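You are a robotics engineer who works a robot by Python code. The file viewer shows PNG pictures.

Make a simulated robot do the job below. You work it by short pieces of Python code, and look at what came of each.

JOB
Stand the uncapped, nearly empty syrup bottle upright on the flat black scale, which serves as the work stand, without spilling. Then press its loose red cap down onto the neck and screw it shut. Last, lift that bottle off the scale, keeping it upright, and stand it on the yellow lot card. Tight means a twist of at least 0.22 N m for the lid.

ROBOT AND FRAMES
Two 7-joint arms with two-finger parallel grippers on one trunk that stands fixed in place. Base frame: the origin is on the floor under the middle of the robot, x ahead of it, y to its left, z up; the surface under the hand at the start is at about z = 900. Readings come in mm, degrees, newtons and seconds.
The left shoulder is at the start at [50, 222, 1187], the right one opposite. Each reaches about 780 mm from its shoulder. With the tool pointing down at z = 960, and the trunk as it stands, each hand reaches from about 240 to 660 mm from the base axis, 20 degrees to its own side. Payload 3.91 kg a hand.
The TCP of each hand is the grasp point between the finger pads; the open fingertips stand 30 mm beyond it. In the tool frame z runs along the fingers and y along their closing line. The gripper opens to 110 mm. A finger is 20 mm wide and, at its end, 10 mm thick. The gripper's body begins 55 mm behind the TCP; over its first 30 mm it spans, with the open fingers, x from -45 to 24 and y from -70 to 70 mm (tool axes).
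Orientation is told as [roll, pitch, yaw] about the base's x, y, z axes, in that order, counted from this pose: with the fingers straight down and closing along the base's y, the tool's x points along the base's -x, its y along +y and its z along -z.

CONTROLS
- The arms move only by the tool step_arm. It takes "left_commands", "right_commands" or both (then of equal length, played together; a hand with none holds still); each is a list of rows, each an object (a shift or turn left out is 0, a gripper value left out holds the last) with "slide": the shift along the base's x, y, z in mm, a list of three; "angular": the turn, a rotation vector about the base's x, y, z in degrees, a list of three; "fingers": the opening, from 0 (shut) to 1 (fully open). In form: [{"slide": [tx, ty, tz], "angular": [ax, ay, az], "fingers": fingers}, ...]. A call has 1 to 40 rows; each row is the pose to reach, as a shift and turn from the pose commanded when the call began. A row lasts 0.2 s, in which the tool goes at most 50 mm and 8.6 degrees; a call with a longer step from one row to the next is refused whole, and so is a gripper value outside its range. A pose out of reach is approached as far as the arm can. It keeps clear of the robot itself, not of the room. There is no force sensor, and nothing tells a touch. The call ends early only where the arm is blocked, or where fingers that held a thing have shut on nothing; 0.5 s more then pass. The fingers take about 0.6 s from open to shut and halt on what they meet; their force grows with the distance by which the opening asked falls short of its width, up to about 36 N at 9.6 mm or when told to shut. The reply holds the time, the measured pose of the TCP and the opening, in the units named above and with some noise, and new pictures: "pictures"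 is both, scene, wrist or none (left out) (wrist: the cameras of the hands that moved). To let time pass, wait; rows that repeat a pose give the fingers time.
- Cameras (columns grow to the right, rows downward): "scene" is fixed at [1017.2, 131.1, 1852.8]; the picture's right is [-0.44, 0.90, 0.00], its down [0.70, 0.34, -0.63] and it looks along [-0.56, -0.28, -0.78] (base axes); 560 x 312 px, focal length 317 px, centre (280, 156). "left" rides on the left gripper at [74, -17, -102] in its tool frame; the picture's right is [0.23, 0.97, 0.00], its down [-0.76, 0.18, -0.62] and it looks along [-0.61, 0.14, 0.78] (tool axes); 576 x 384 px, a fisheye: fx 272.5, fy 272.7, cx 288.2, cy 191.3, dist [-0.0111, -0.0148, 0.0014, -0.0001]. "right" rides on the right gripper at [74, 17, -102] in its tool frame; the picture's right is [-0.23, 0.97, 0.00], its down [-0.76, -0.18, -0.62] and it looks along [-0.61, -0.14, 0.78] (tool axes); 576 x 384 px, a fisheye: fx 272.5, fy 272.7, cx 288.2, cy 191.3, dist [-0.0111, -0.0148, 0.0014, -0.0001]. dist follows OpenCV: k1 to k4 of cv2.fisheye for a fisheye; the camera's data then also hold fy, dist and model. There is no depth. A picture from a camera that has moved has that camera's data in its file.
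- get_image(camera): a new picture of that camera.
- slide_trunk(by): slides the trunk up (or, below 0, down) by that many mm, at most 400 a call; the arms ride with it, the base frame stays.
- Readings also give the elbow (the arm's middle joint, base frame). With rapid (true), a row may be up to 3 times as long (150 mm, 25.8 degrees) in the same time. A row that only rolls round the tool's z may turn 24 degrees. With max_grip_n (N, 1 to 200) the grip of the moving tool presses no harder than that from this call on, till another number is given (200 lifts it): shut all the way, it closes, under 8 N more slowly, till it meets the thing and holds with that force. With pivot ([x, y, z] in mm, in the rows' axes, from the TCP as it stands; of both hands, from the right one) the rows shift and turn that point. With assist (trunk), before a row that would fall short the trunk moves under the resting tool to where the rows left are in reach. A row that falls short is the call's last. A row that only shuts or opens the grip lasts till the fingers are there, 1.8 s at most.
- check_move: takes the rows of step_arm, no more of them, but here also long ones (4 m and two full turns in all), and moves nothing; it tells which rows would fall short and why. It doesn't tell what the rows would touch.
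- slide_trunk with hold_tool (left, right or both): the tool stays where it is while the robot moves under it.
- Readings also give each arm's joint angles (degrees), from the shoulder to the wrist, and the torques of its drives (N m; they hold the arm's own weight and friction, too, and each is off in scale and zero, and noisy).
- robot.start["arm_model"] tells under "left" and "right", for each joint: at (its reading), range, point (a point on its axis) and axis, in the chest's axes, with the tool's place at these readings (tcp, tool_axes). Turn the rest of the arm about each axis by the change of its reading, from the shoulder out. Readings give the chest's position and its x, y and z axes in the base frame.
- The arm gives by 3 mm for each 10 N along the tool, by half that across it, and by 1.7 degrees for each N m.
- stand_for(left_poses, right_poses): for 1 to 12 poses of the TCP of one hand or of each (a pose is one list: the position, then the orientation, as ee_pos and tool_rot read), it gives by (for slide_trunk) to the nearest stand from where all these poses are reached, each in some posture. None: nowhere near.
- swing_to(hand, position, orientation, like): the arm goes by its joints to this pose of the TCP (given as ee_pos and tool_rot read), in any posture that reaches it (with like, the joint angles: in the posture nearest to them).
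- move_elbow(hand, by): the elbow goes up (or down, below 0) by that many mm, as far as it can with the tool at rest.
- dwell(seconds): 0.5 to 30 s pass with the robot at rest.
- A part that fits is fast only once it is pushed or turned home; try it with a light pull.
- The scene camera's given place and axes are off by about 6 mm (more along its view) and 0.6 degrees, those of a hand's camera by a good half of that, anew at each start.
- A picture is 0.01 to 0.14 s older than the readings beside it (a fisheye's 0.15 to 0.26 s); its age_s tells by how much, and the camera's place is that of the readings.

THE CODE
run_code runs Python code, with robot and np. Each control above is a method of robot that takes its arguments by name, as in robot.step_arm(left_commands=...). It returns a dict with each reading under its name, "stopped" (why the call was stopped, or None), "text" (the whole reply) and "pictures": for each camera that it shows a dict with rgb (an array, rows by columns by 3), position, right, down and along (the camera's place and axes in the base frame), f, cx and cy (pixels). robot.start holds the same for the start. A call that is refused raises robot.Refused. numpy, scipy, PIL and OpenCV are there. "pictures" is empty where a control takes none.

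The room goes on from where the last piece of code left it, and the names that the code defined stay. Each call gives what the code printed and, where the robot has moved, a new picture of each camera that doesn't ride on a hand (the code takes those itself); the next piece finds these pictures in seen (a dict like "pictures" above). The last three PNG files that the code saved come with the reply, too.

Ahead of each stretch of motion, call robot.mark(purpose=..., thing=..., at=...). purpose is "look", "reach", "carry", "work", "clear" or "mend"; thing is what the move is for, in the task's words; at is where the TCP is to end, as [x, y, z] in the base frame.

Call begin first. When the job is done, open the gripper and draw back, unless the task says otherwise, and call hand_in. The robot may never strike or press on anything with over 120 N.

Request:
begin()

```text
The code runs in /workdir/runs/start0.
t: 0.0
left_ee_pos: [341.8, -13.4, 1308.2]
left_tool_rot: [0.0, -0.1, -0.1]
left_opening: 110.1
left_joint angles: [129.7, 7.3, -79.4, 75.5, 126.9, -111.9, 79.3]
left_joint torques: [9.88, 2.4, 3.69, -2.65, 0.13, 0.06, 0.02]
left_elbow: [274.5, 237.9, 1380.9]
right_ee_pos: [334.9, -345.1, 1379.4]
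right_tool_rot: [0.0, 0.0, -0.1]
right_opening: 110.1
right_joint angles: [-3.8, 144.3, 27.4, 73.9, 142.8, -115.2, 12.7]
right_joint torques: [5.44, 5.68, 2.26, -3.18, 0.02, -0.12, -0.02]
right_elbow: [84.7, -388.3, 1431.7]
trunk travel left (down, up): [-429.0, 53.0]
chest position: [0.5, -1.3, 1187.4]
chest axes: [[1.0, -0.0002, 0.0], [0.0002, 1.0, 0.0], [0.0, 0.0, 1.0]]
at 0 s; pictures: scene
```

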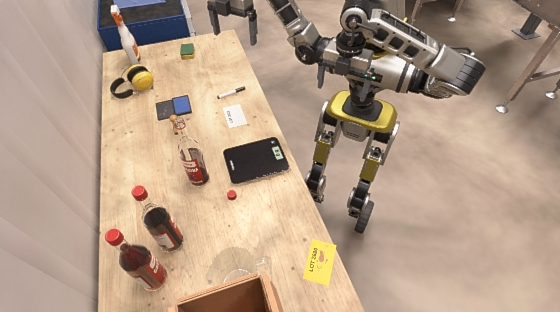

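```python
import cv2, json
from PIL import Image
print(robot.start.keys())
print(json.dumps(robot.start['arm_model'],default=str)[:4000])
def save(p,name,scale=1,crop=None):
    a=p['rgb'] if isinstance(p,dict) else p
    if crop: a=a[crop[1]:crop[3],crop[0]:crop[2]]
    a=cv2.resize(np.ascontiguousarray(a),None,fx=scale,fy=scale,interpolation=cv2.INTER_CUBIC)
    Image.fromarray(a).save(name)
S=robot.get_image(camera='scene')['pictures']['scene']
L=robot.get_image(camera='left')['pictures']['left']
R=robot.get_image(camera='right')['pictures']['right']
for p in (S,L,R): print({k:v for k,v in p.items() if k!='rgb'})
save(S,'s.png',3);save(L,'l.png',2);save(R,'r.png',2)
```

```text
dict_keys(['stopped', 'text', 't', 'left_ee_pos', 'left_tool_rot', 'left_opening', 'left_joint angles', 'left_joint torques', 'left_elbow', 'right_ee_pos', 'right_tool_rot', 'right_opening', 'right_joint angles', 'right_joint torques', 'right_elbow', 'trunk travel left (down, up)', 'chest position', 'chest axes', 'pictures', 'arm_model'])
{"left": {"at": [129.68, 7.34, -79.43, 75.45, 126.93, -111.92, 79.31], "range": [[-66.0, 170.0], [-23.0, 147.0], [-147.0, 147.0], [2.0, 144.0], [-164.0, 164.0], [-115.0, 115.0], [-172.0, 172.0]], "point": [[50.0, 157.8, 0.0], [50.0, 222.2, 0.0], [118.1, 233.6, 56.5], [276.7, 240.8, 192.9], [307.5, 164.1, 238.5], [341.1, -14.4, 311.6], [341.1, -14.4, 256.6]], "axis": [[0.0, -1.0, 0.0], [-0.6385, 0.0, 0.7696], [-0.7633, -0.1278, -0.6333], [0.6457, -0.1819, -0.7416], [-0.1719, 0.9116, -0.3733], [-0.9827, -0.1853, 0.0001], [0.0, 0.0001, 1.0]], "slides": [false, false, false, false, false, false, false], "tcp": [341.1, -14.4, 121.6], "tool_axes": [[-1.0, 0.0001, 0.0], [0.0001, 1.0, -0.0001], [0.0, -0.0001, -1.0]]}, "right": {"at": [-3.77, 144.3, 27.39, 73.91, 142.78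, -115.16, 12.65], "range": [[-66.0, 170.0], [-23.0, 147.0], [-147.0, 147.0], [2.0, 144.0], [-164.0, 164.0], [-115.0, 115.0], [-172.0, 172.0]], "point": [[50.0, -157.8, 0.0], [50.0, -222.2, 0.0], [54.8, -274.3, 72.3], [84.0, -388.4, 245.3], [161.3, -383.5, 299.0], [334.3, -344.9, 382.4], [334.3, -344.9, 327.4]], "axis": [[0.0, -1.0, 0.0], [-0.9978, 0.0, 0.0657], [0.0534, -0.5836, 0.8103], [-0.425, 0.721, 0.5473], [0.883, 0.1972, 0.4259], [0.218, -0.976, 0.0], [0.0008, 0.0002, -1.0]], "slides": [false, false, false, false, false, false, false], "tcp": [334.4, -344.9, 192.4], "tool_axes": [[-1.0, 0.0011, -0.0008], [0.0011, 1.0, 0.0002], [0.0008, 0.0002, -1.0]]}}
{'position': array([1017.2,  131.1, 1852.8]), 'right': array([-0.4412,  0.8974,  0.    ]), 'down': array([ 0.6978,  0.3431, -0.6287]), 'along': array([-0.5642, -0.2774, -0.7776]), 'f': 317.0, 'cx': 280.0, 'cy': 156.0, 'age_s': 0.02}
{'position': array([ 266.8,  -32.3, 1410.9]), 'right': array([-2.262e-01,  9.741e-01,  6.000e-04]), 'down': array([0.7621, 0.1766, 0.6229]), 'along': array([ 0.6066,  0.1413, -0.7823]), 'f': 272.5, 'cx': 288.2, 'cy': 191.3, 'fy': 272.7, 'dist': array([-0.0111, -0.0148,  0.0014, -0.0001]), 'model': 'fisheye', 'age_s': 0.211}
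{'position': array([ 259.6, -329.6, 1480.2]), 'right': array([2.284e-01, 9.735e-01, 1.000e-04]), 'down': array([ 0.7605, -0.1784,  0.6244]), 'along': array([ 0.6079, -0.1425, -0.7811]), 'f': 272.5, 'cx': 288.2, 'cy': 191.3, 'fy': 272.7, 'dist': array([-0.0111, -0.0148,  0.0014, -0.0001]), 'model': 'fisheye', 'age_s': 0.19}
at 0 s; pictures: s.png, l.png, r.png
```

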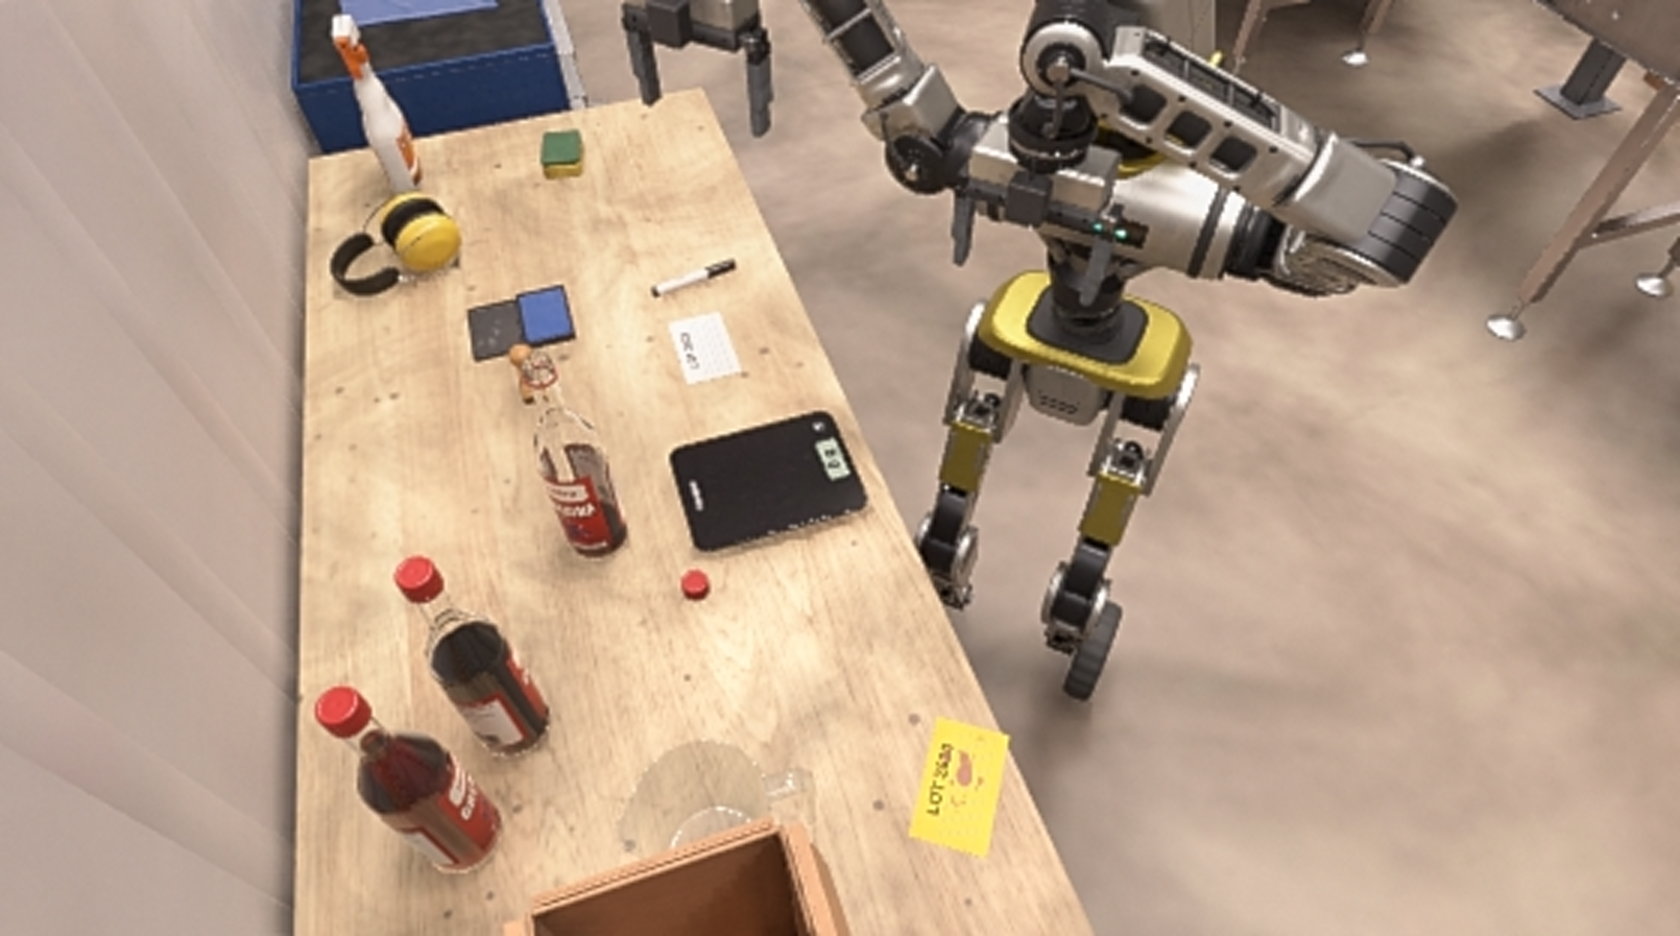

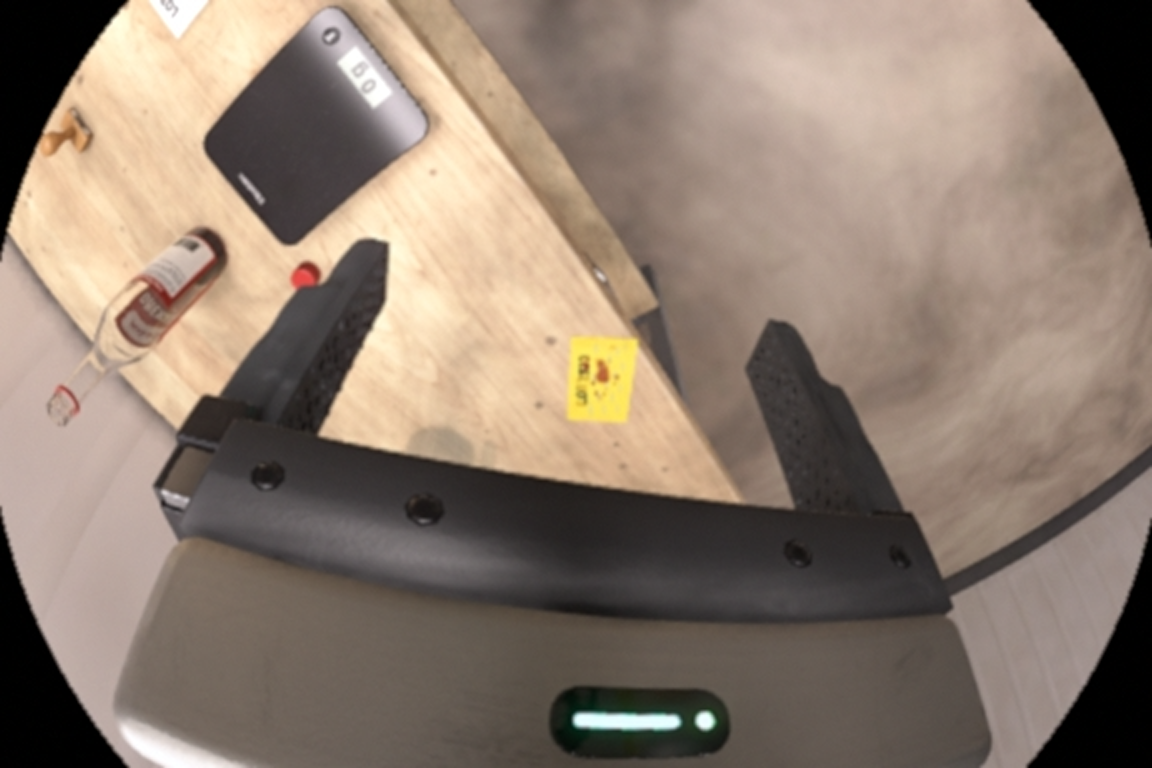

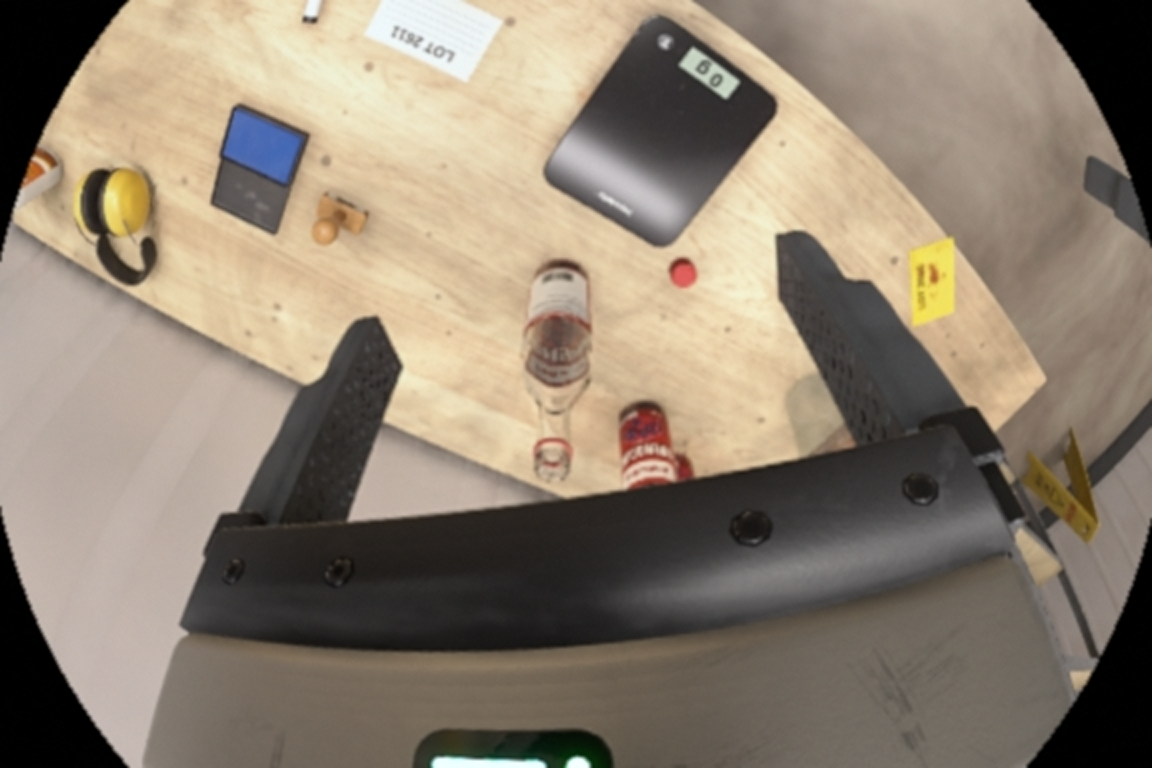

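```python
from scipy.spatial.transform import Rotation as Rot
from scipy.optimize import least_squares
def ray(p,u,v):
    if p.get('model')=='fisheye':
        K=np.array([[p['f'],0,p['cx']],[0,p['fy'],p['cy']],[0,0,1]])
        x,y=cv2.fisheye.undistortPoints(np.array([[[u,v]]],float),K,np.array(p['dist'],float))[0,0]
    else:
        x=(u-p['cx'])/p['f'];y=(v-p['cy'])/p['f']
    d=x*p['right']+y*p['down']+p['along']
    return np.array(p['position'],float),d/np.linalg.norm(d)
def proj(p,P):
    P=np.atleast_2d(np.array(P,float))-p['position']
    x=P@p['right'];y=P@p['down'];z=P@p['along']
    if p.get('model')=='fisheye':
        r=np.hypot(x,y);th=np.arctan2(r,z);k=p['dist']
        td=th*(1+k[0]*th**2+k[1]*th**4+k[2]*th**6+k[3]*th**8)
        return np.c_[p['cx']+p['f']*td*x/r,p['cy']+p['fy']*td*y/r]
    return np.c_[p['cx']+p['f']*x/z,p['cy']+p['f']*y/z]
def onz(p,u,v,z):
    o,d=ray(p,u,v);return o+d*(z-o[2])/d[2]
def tri(obs):
    A=np.zeros((3,3));b=np.zeros(3)
    rs=[ray(*o) for o in obs]
    for o,d in rs:
        M=np.eye(3)-np.outer(d,d);A+=M;b+=M@o
    P=np.linalg.solve(A,b)
    return P.round(1),[round(float(np.linalg.norm(np.cross(P-o,d))),1) for o,d in rs]
def avg(cam,n=6):
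    ps=[robot.get_image(camera=cam)['pictures'][cam] for i in range(n)]
    p=dict(ps[-1]);p['rgb']=np.mean([q['rgb'].astype(float) for q in ps],0).round().astype(np.uint8)
    for k in ('position','right','down','along'): p[k]=np.mean([q[k] for q in ps],0)
    return p
def zoom(p,name,crop,scale=6,step=10,pts=None):
    a=p['rgb'][crop[1]:crop[3],crop[0]:crop[2]]
    a=cv2.resize(np.ascontiguousarray(a),None,fx=scale,fy=scale,interpolation=cv2.INTER_CUBIC)
    T=lambda u,v:(int(round((u-crop[0]+.5)*scale-.5)),int(round((v-crop[1]+.5)*scale-.5)))
    for u in range((crop[0]//step+1)*step,crop[2],step):
        x,_=T(u,0);cv2.line(a,(x,0),(x,8),(0,0,255),1);cv2.putText(a,str(u),(x-12,20),0,.38,(0,0,255),1)
    for v in range((crop[1]//step+1)*step,crop[3],step):
        _,y=T(0,v);cv2.line(a,(0,y),(8,y),(0,0,255),1);cv2.putText(a,str(v),(10,y+4),0,.38,(0,0,255),1)
    if pts is not None:
        for u,v in pts:
            if abs(u)<5000 and abs(v)<5000: cv2.circle(a,T(u,v),1,(0,255,0),-1)
    Image.fromarray(a).save(name)
S0=avg('scene');L0=avg('left');R0=avg('right')
zoom(S0,'s.png',(150,100,310,210),8);zoom(L0,'l.png',(10,0,230,220),5);zoom(R0,'r.png',(230,0,400,250),5)
```

```text
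at 0 s; pictures: s.png, l.png, r.png
```

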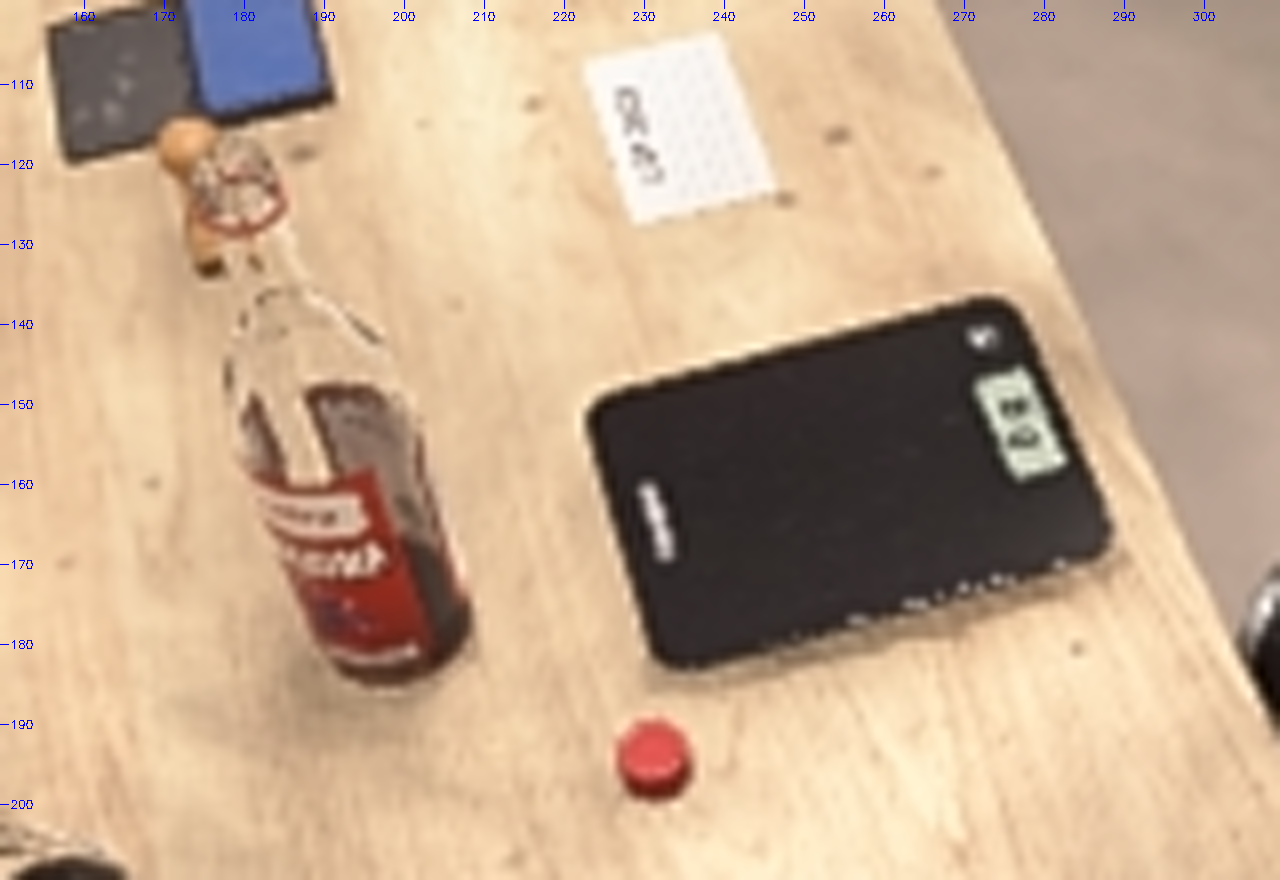

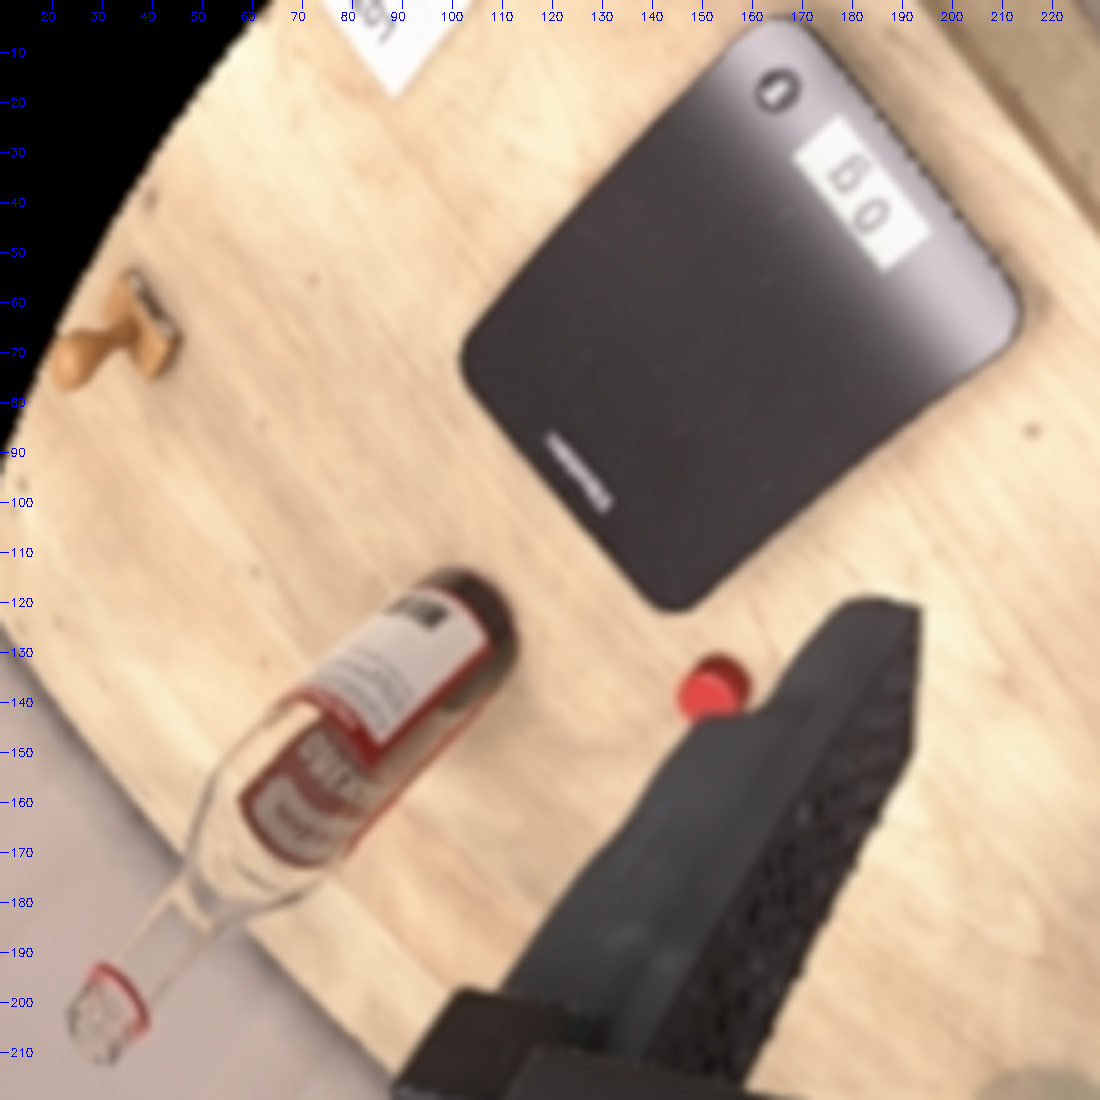

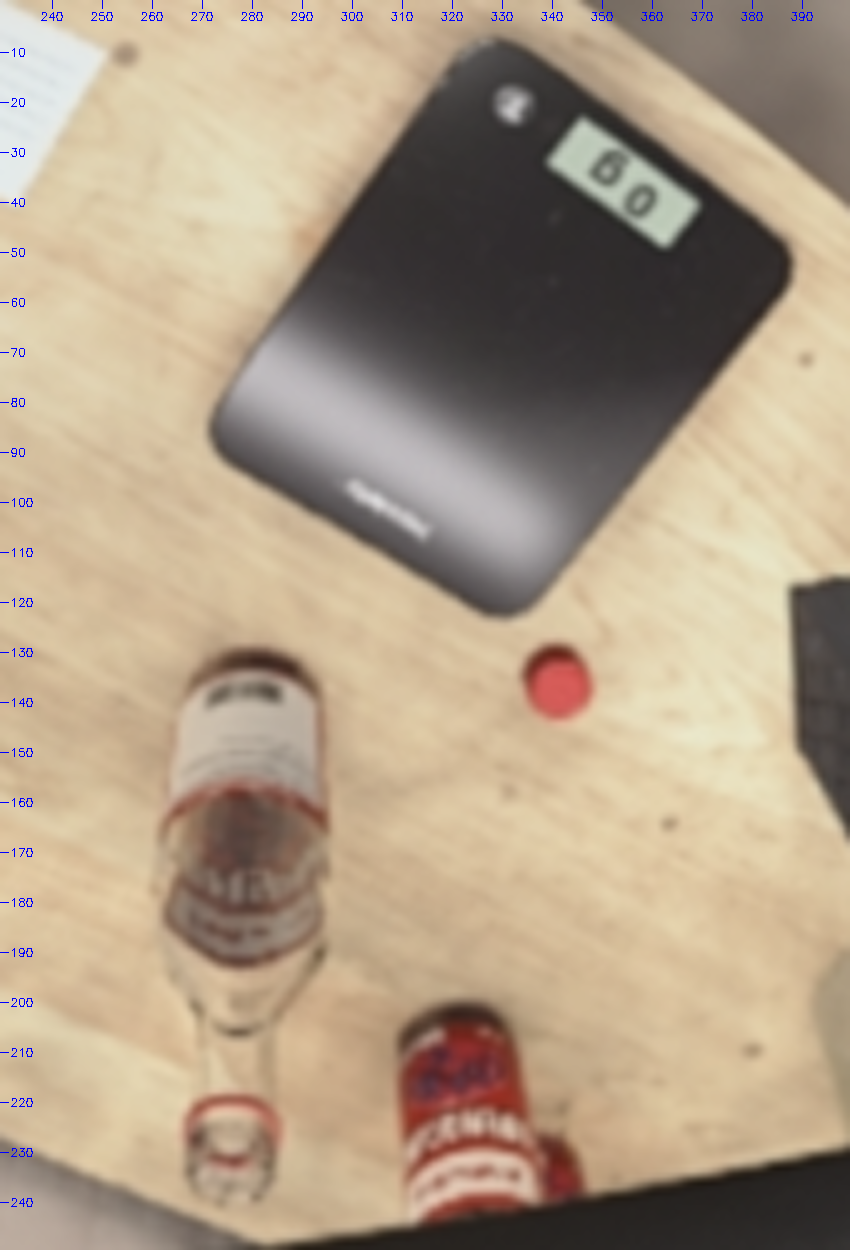

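```python
def Z(crop,s): return lambda x,y:((x+.5)/s-.5+crop[0],(y+.5)/s-.5+crop[1])
zs=Z((150,100),8);zl=Z((10,0),5);zr=Z((230,0),5)
F={
'btn':((983,336),(777,91),(513,105)),
'd1':((974,377),(793,157),(546,162)),
'd2':((1025,366),(836,115),(581,116)),
'd3':((1068,468),(931,231),(701,204)),
'd4':((1015,481),(887,272),(667,249)),
'logo':((657,521),(579,472),(388,510)),
'cap':((653,750),(706,698),(559,688)),
'knot1':((1077,649),(1033,431),(806,359)),
'mouth':((232,163),(95,1035),(229,1178)),
'ring':((241,203),(117,1003),(233,1130)),
}
for k,(a,b,c) in F.items():
    print(k,tri([(S0,*zs(*a)),(L0,*zl(*b)),(R0,*zr(*c))]),tri([(L0,*zl(*b)),(R0,*zr(*c))]))
zoom(S0,'s.png',(190,210,350,312),8);zoom(L0,'l.png',(190,140,350,250),7);zoom(R0,'r.png',(380,100,530,240),7)
```

```text
btn (array([ 302.8, -250.3,  934. ]), [4.6, 8.1, 4.4]) (array([ 304.8, -250.5,  918.2]), [4.4, 4.4])
d1 (array([ 328. , -241.6,  933.7]), [5.2, 8.7, 4.5]) (array([ 331. , -241.5,  915.6]), [4.3, 4.3])
d2 (array([ 311.1, -224.5,  934.4]), [3.7, 7.4, 4.5]) (array([ 313.3, -224.6,  919.6]), [4.3, 4.3])
d3 (array([ 353.7, -181.7,  930. ]), [2.3, 5.2, 3.6]) (array([ 356. , -181.2,  919.7]), [3.4, 3.4])
d4 (array([ 371.2, -198.7,  929.3]), [3.7, 6.5, 3.5]) (array([ 374.4, -197.7,  915.9]), [3.3, 3.3])
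logo (array([ 464.8, -333.7,  928.8]), [5.3, 7.7, 3.7]) (array([ 470.8, -335.4,  913.6]), [3.7, 3.7])
cap (array([ 567.6, -273.5,  924.7]), [4.0, 5.8, 3.0]) (array([ 574. , -273.5,  913.3]), [2.9, 2.9])
knot1 (array([ 431.7, -138.1,  911.7]), [2.8, 5.6, 3.5]) (array([ 435.8, -136.1,  899.6]), [3.2, 3.2])
mouth (array([ 559.8, -417.7, 1200. ]), [7.8, 9.1, 2.9]) (array([ 572.4, -423.4, 1187.6]), [1.8, 1.8])
ring (array([ 560.2, -418.3, 1181.3]), [7.0, 7.4, 3.7]) (array([ 568.4, -421.1, 1172.1]), [3.1, 3.1])
at 0 s; pictures: s.png, l.png, r.png
```

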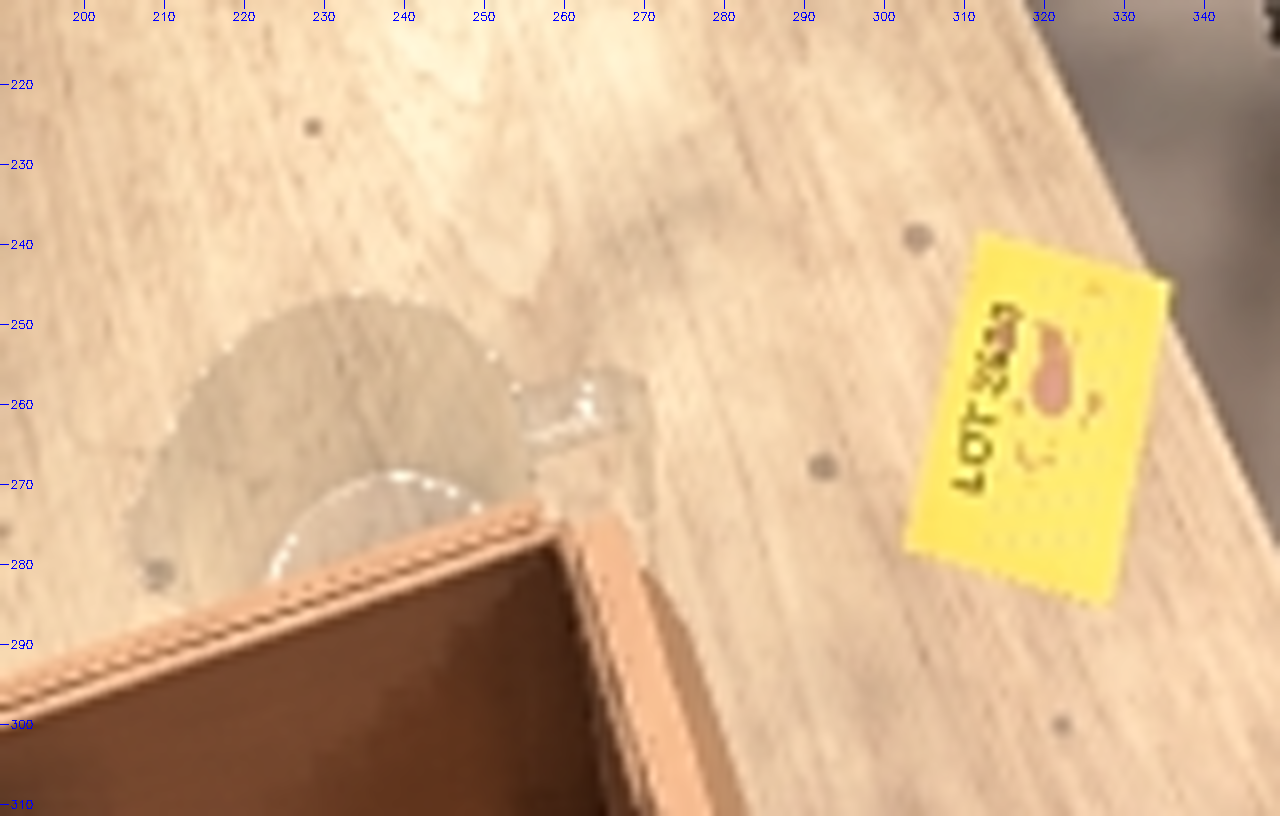

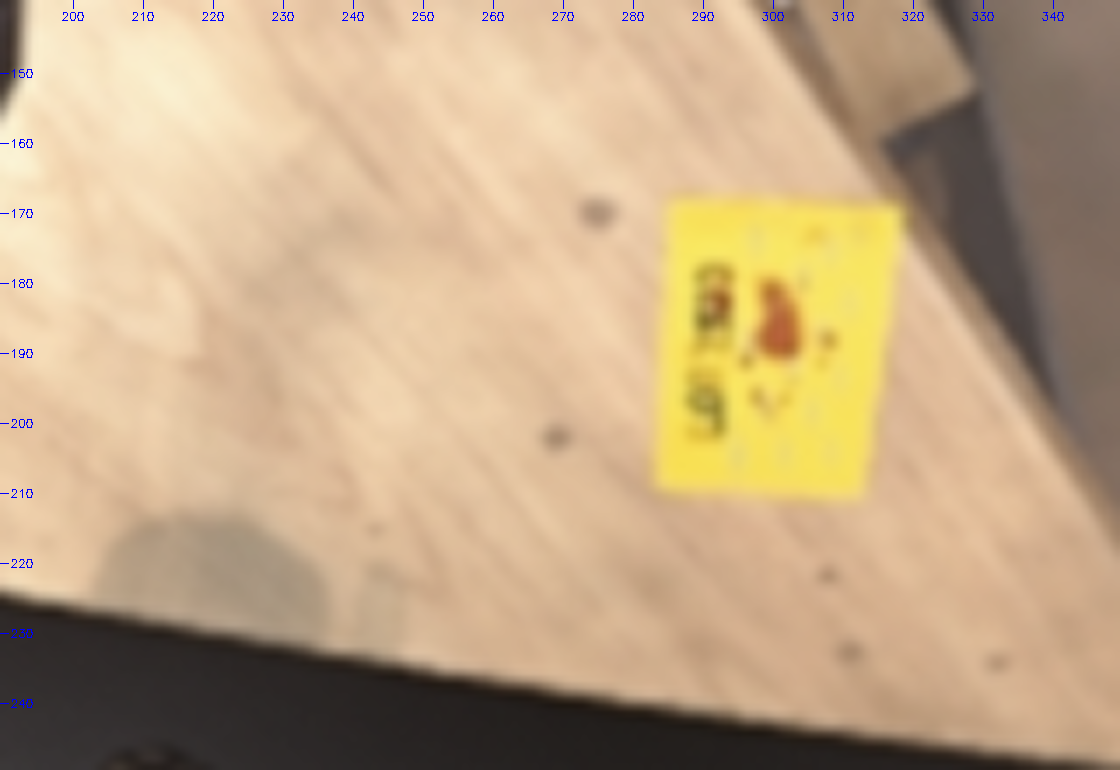

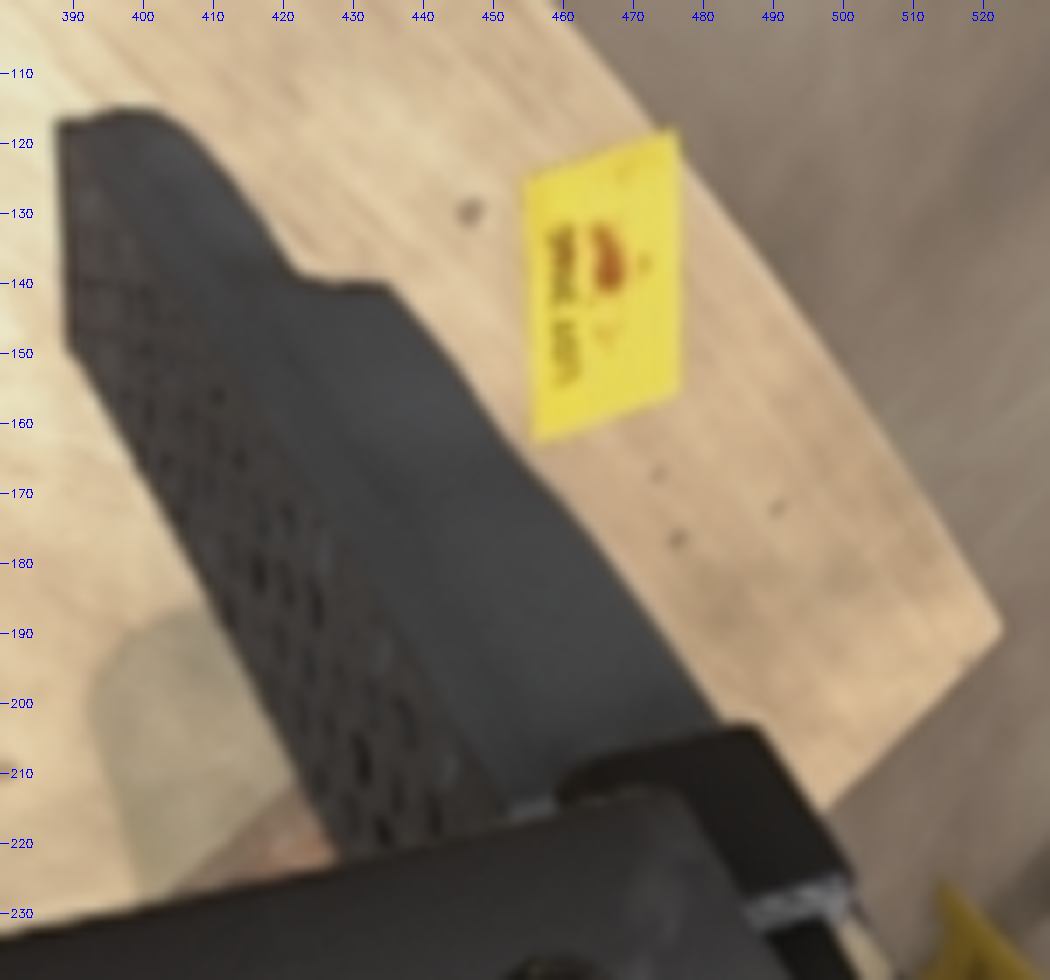

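```python
PICS={'S0':('scene',S0),'L0':('left',L0),'R0':('right',R0)}
OBS=[] # (pic,pt,u,v,sigma)
for k,(a,b,c) in F.items():
    sg=1.5 if k in('mouth','ring') else .4
    OBS+= [('S0',k,*zs(*a),sg),('L0',k,*zl(*b),sg),('R0',k,*zr(*c),sg)]
zs2=Z((190,210),8);zl2=Z((190,140),7);zr2=Z((380,100),7)
F2={'c1':((981,229),(669,197),(523,177)),'c2':((1173,282),(906,205),(678,128)),'c3':((1111,609),(863,498),(682,393)),'c4':((903,549),(654,490),(534,445)),
'k2':((917,237),(597,213),(470,212)),'k3':((823,467),(557,437),None),'k4':((1062,725),(828,574),(659,473))}
for k,t in F2.items():
    for nm,z,q in zip(('S0','L0','R0'),(zs2,zl2,zr2),t):
        if q: OBS.append((nm,k,*z(*q),.4))
OBS+=[('S0','w1',*zs(635,227),.5),('L0','w1',*zl(395,98),.5),('R0','w1',233.2,40.5,.7),('S0','k5',*zs(786,199),.4),('R0','k5',*zr(125,54),.4),
('S0','k6',*zs2(313,127),.4),('R0','k6',*zr(670,823),.4),('S0','k7',*zs(533,104),.5),('R0','k7',184.3,33,.6),('S0','k8',*zs(302,153),.5),('R0','k8',162.5,80,.6)]
PLANE={k:'t' for k in ['knot1','c1','c2','c3','c4','k2','k3','k4','w1','k5','k6','k7','k8']}
PLANE.update({k:'s' for k in ['btn','d1','d2','d3','d4','logo']})
CAL={c:np.zeros(6) for c in ('scene','left','right')}
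def corr(p,c):
    if isinstance(c,str): c=CAL[c]
    M=np.c_[p['right'],p['down'],p['along']]
    U,_,Vt=np.linalg.svd(M);M=U@Vt
    M2=M@Rot.from_rotvec(np.radians(c[:3])).as_matrix()
    q=dict(p);q['right'],q['down'],q['along']=M2.T;q['position']=p['position']+M@c[3:]
    return q
def BA(verbose=True,ztsig=5):
    names=sorted({o[1] for o in OBS});idx={n:i for i,n in enumerate(names)}
    X0=[]
    for n in names:
        ob=[(corr(PICS[o[0]][1],PICS[o[0]][0]),o[2],o[3]) for o in OBS if o[1]==n]
        X0.append(tri(ob)[0] if len(ob)>1 else onz(*ob[0],900))
    cams=['scene','left','right']
    x0=np.r_[np.concatenate([CAL[c] for c in cams]),900,918,np.ravel(X0)]
    by={k:[o for o in OBS if o[0]==k] for k in PICS}
    def res(x):
        cal={c:x[6*i:6*i+6] for i,c in enumerate(cams)};X=x[20:].reshape(-1,3);r=[]
        for k,ob in by.items():
            if not ob: continue
            q=corr(PICS[k][1],cal[PICS[k][0]])
            uv=proj(q,X[[idx[o[1]] for o in ob]])
            r.append(((uv-np.array([o[2:4] for o in ob]))/np.array([o[4] for o in ob])[:,None]).ravel())
        r.append(cal['scene']/[.6,.6,.6,6,6,10]);r.append(cal['left']/[.35,.35,.35,3,3,3]);r.append(cal['right']/[.35,.35,.35,3,3,3])
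        r.append([(x[18]-900)/ztsig])
        r.append([(X[idx[k],2]-(x[18] if v=='t' else x[19]))/.4 for k,v in PLANE.items() if k in idx])
        return np.concatenate(r)
    s=least_squares(res,x0,loss='soft_l1',f_scale=2)
    x=s.x
    for i,c in enumerate(cams): CAL[c]=x[6*i:6*i+6]
    sd=np.sqrt(np.diag(np.linalg.pinv(s.jac.T@s.jac)))
    PT={n:x[20+3*i:23+3*i] for n,i in idx.items()}
    print('rms',np.sqrt(np.mean(s.fun**2)),'max',np.abs(s.fun).max(),'zt,zs',x[18:20].round(1),sd[18:20].round(1))
    for i,c in enumerate(cams): print(c,CAL[c].round(2),sd[6*i:6*i+6].round(2))
    if verbose:
        for n,i in idx.items(): print(n,PT[n].round(1),sd[20+3*i:23+3*i].round(1))
    return PT,x[18],x[19]
PT,zt,zsc=BA()
def ortho(p,z,xr=(200,950),yr=(-750,350),s=1.0):
    xs=np.arange(xr[1],xr[0],-1/s);ys=np.arange(yr[1],yr[0],-1/s)
    X,Y=np.meshgrid(xs,ys,indexing='ij')
    uv=proj(p,np.c_[X.ravel(),Y.ravel(),np.full(X.size,z)]).astype(np.float32)
    return cv2.remap(p['rgb'],uv[:,0].reshape(X.shape),uv[:,1].reshape(X.shape),cv2.INTER_CUBIC)
a=ortho(corr(S0,'scene'),zt)
for x in range(200,950,100): cv2.line(a,(0,950-x),(1100,950-x),(0,0,255),1);cv2.putText(a,str(x),(0,948-x),0,.5,(0,0,255))
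for y in range(-700,350,100): cv2.line(a,(350-y,0),(350-y,750),(0,0,255),1);cv2.putText(a,str(y),(352-y,12),0,.5,(0,0,255))
save(a,'o.png')
```

```text
rms 0.4376242574307035 max 1.4411791782352878 zt,zs [898.7 917.2] [3.9 3.8]
scene [-0.58 -0.18  0.19  1.66  2.18  1.07] [0.23 0.24 0.27 4.72 4.7  6.78]
left [-0.04 -0.18  0.19 -0.48 -0.76 -4.15] [0.23 0.24 0.22 2.52 2.48 2.5 ]
right [-0.34 -0.19 -0.16  1.1   0.9   2.65] [0.26 0.2  0.21 2.58 2.57 2.61]
btn [ 305.7 -253.6  917.3] [3.  2.8 3.8]
c1 [598.2  36.  898.9] [3.7 3.3 3.9]
c2 [584.7 111.8 898.8] [3.7 3.5 3.9]
c3 [711.5 133.9 898.9] [4.4 3.8 3.9]
c4 [725.   57.8 898.8] [4.4 3.5 3.9]
cap [ 574.8 -276.9  914.9] [3.6 3.  4. ]
d1 [ 331.6 -244.5  917.2] [3.  2.8 3.8]
d2 [ 314.3 -227.6  917.3] [3.  2.8 3.8]
d3 [ 357.6 -184.   917.2] [3.  2.7 3.8]
d4 [ 375.4 -200.7  917.1] [3.  2.7 3.8]
k2 [610.6  14.  898.7] [3.8 3.2 3.9]
k3 [709.2  18.8 898.6] [4.3 3.4 3.9]
k4 [754.3 132.  898.6] [4.6 3.8 3.9]
k5 [ 250.9 -397.8  898.7] [3.3 3.3 3.9]
k6 [ 675.  -226.5  898.7] [4.1 3.1 3.9]
k7 [ 248.8 -554.8  898.7] [3.6 4.2 3.9]
k8 [ 333.2 -645.   898.7] [3.8 4.8 3.9]
knot1 [ 437.5 -139.2  898.7] [3.1 2.8 3.9]
logo [ 470.6 -338.1  917.2] [3.3 3.1 3.8]
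mouth [ 564.3 -421.  1196.3] [4.3 3.7 3.8]
ring [ 564.2 -421.  1177.6] [4.3 3.8 3.9]
w1 [ 302.2 -458.5  898.8] [3.3 3.7 3.9]
at 0 s; pictures: o.png
```

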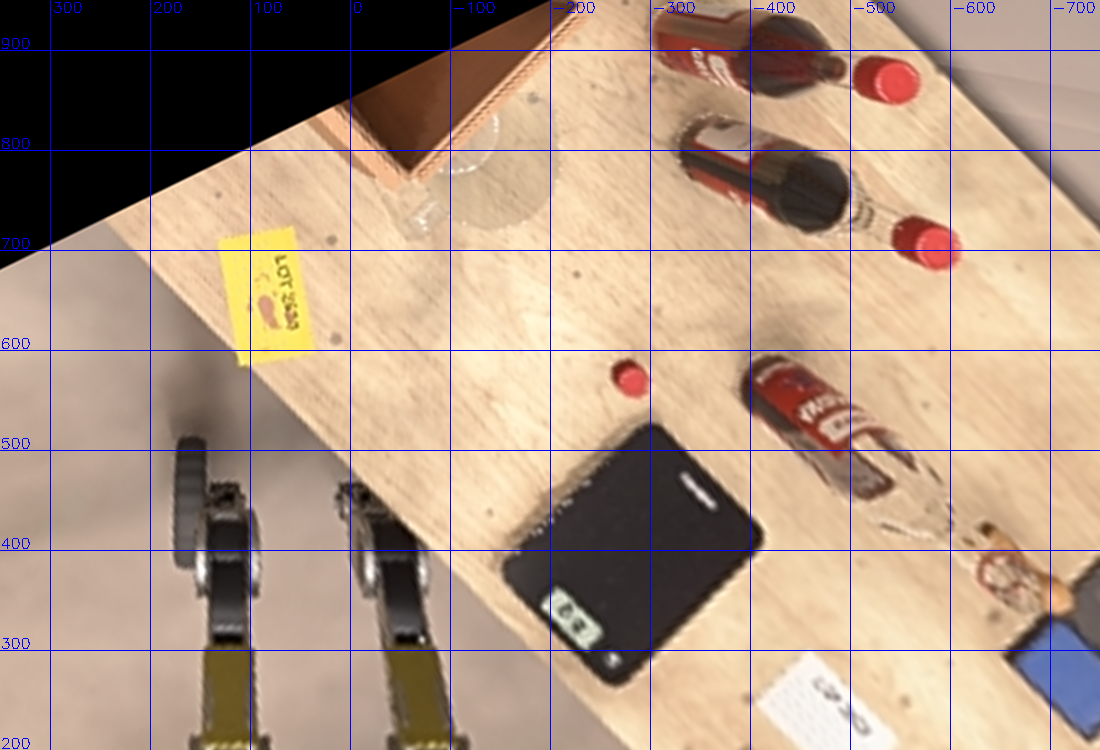

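```python
AM=robot.start['arm_model']
R0m=np.diag([-1.,1,-1])
def rpy2R(r): return Rot.from_euler('xyz',r,degrees=True).as_matrix()@R0m
def R2rpy(M): return Rot.from_matrix(M@R0m.T).as_euler('xyz',degrees=True)
def fk(h,q,cz=1187.4):
    m=AM[h];M=np.eye(3);t=np.array([0.5,-1.3,cz]);pts=[]
    for i in range(7):
        a=np.array(m['axis'][i]);a=a/np.linalg.norm(a);p=np.array(m['point'][i])
        pts.append(M@p+t)
        Ri=cv2.Rodrigues(a*np.radians(q[i]-m['at'][i]))[0]
        t=t+M@(p-Ri@p);M=M@Ri
    return M@np.array(m['tcp'])+t,M@np.array(m['tool_axes']).T,np.array(pts)
def ik(h,P,M,q0,cz=1187.4,ez=None,w=0.003):
    rg=np.array(AM[h]['range'])
    def r(q):
        p,m,pts=fk(h,q,cz)
        e=[p-P,np.degrees(Rot.from_matrix(m@M.T).as_rotvec())*3,(q-q0)*w]
        if ez is not None: e.append([(pts[3,2]-ez)*.05])
        return np.concatenate(e)
    s=least_squares(r,np.clip(q0,rg[:,0]+.1,rg[:,1]-.1),bounds=(rg[:,0],rg[:,1]),max_nfev=60)
    return s.x,np.linalg.norm(s.fun[:6])
def allik(h,P,M,cz=1187.4,ez=None,n=25):
    rg=np.array(AM[h]['range']);out=[];rs=np.random.RandomState(0)
    for i in range(n):
        q,e=ik(h,np.array(P,float),M,rs.uniform(rg[:,0],rg[:,1]),cz,ez,w=1e-4)
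        if e<1 and not any(np.abs(q-o).max()<12 for o in out): out.append(q)
    return out
np.set_printoptions(suppress=True,precision=2,linewidth=160)
for nm,P,ez in (('bottle',(564,-421,1160),1280),('scale',(400,-255,1235),1330),('cap',(575,-277,931),1160)):
    print(nm)
    for q in allik('right',P,rpy2R([0,0,0]),ez=ez): print(q.round(0),fk('right',q)[2][3].round(0))
r=robot.check_move(right_commands=[{'slide':[229,-76,-130]},{'slide':[229,-76,-219]}]);print(r)
# scale outline
Rc=corr(R0,'right');Lc=corr(L0,'left');Sc=corr(S0,'scene')
a=np.hstack([ortho(p,zsc,(250,560),(-430,-120),2) for p in (Rc,Lc)]);save(a,'o.png')
def ringpts(c,r,z,n=40):
    t=np.linspace(0,2*np.pi,n,endpoint=False);return np.c_[c[0]+r*np.cos(t),c[1]+r*np.sin(t),np.full(n,z)]
def side(p,c,zr=(880,1230),w=60,s=3):
    d=np.array(c[:2])-p['position'][:2];d/=np.linalg.norm(d);n=np.array([d[1],-d[0]])
    zs_=np.arange(zr[1],zr[0],-1/s);ws=np.arange(-w,w,1/s);Zz,W=np.meshgrid(zs_,ws,indexing='ij')
    uv=proj(p,np.c_[c[0]+W.ravel()*n[0],c[1]+W.ravel()*n[1],Zz.ravel()]).astype(np.float32)
    a=cv2.remap(p['rgb'],uv[:,0].reshape(W.shape),uv[:,1].reshape(W.shape),cv2.INTER_CUBIC)
    for z in range(int(zr[0]//10+1)*10,int(zr[1]),10):
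        y=int((zr[1]-z)*s);cv2.line(a,(0,y),(8,y),(0,0,255));cv2.putText(a,str(z),(10,y+4),0,.35,(0,0,255))
    for x in range(-int(w//10)*10,int(w),10): cv2.line(a,(int((x+w)*s),0),(int((x+w)*s),20 if x==0 else 8),(0,0,255))
    return a
save(np.hstack([side(p,(564.2,-421)) for p in (Sc,Lc,Rc)]),'b.png')
```

```text
bottle
[108.   4.  93.  32.  76. 103. 142.] [ 331. -266. 1280.]
[ 108.    4.   93.   32. -104. -103.  -38.] [ 331. -266. 1280.]
[ 113.   35. -108.   32.  104. -103.   -4.] [ 287. -380. 1280.]
[ -66.  145.   67.   32.  108. -102.   -5.] [ 286. -379. 1284.]
scale
[ 135.   50. -105.   95.  -59.  107. -134.] [ 199. -439. 1330.]
[ 135.   50. -105.   95.  121. -107.   46.] [ 199. -439. 1330.]
[ -45.  130.   75.   95.  121. -107.   46.] [ 199. -439. 1330.]
cap
[ 85. -23.  94.  58.  91.  82. 144.] [ 331. -127. 1160.]
[  84.   34.  -93.   58.  -91.   82. -156.] [ 306. -375. 1160.]
[ 85. -23.  94.  58. -89. -82. -36.] [ 331. -127. 1160.]
[ 84.  34. -93.  58.  89. -82.  24.] [ 306. -375. 1160.]
{'stopped': None, 'text': 'right hand would fall short: row 1, 2 (row 1: joint 2, 6 at its end (1 is at the shoulder); short by 51.0 mm and 0.0 degrees; another posture of the arm reaches the last pose; with assist the robot looks for a place from which the rows are in reach)', 'right hand would fall short': 'row 1, 2 (row 1: joint 2, 6 at its end (1 is at the shoulder); short by 51.0 mm and 0.0 degrees; another posture of the arm reaches the last pose; with assist the robot looks for a place from which the rows are in reach)', 'pictures': {}}
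at 0 s; pictures: scene, o.png, b.png
```

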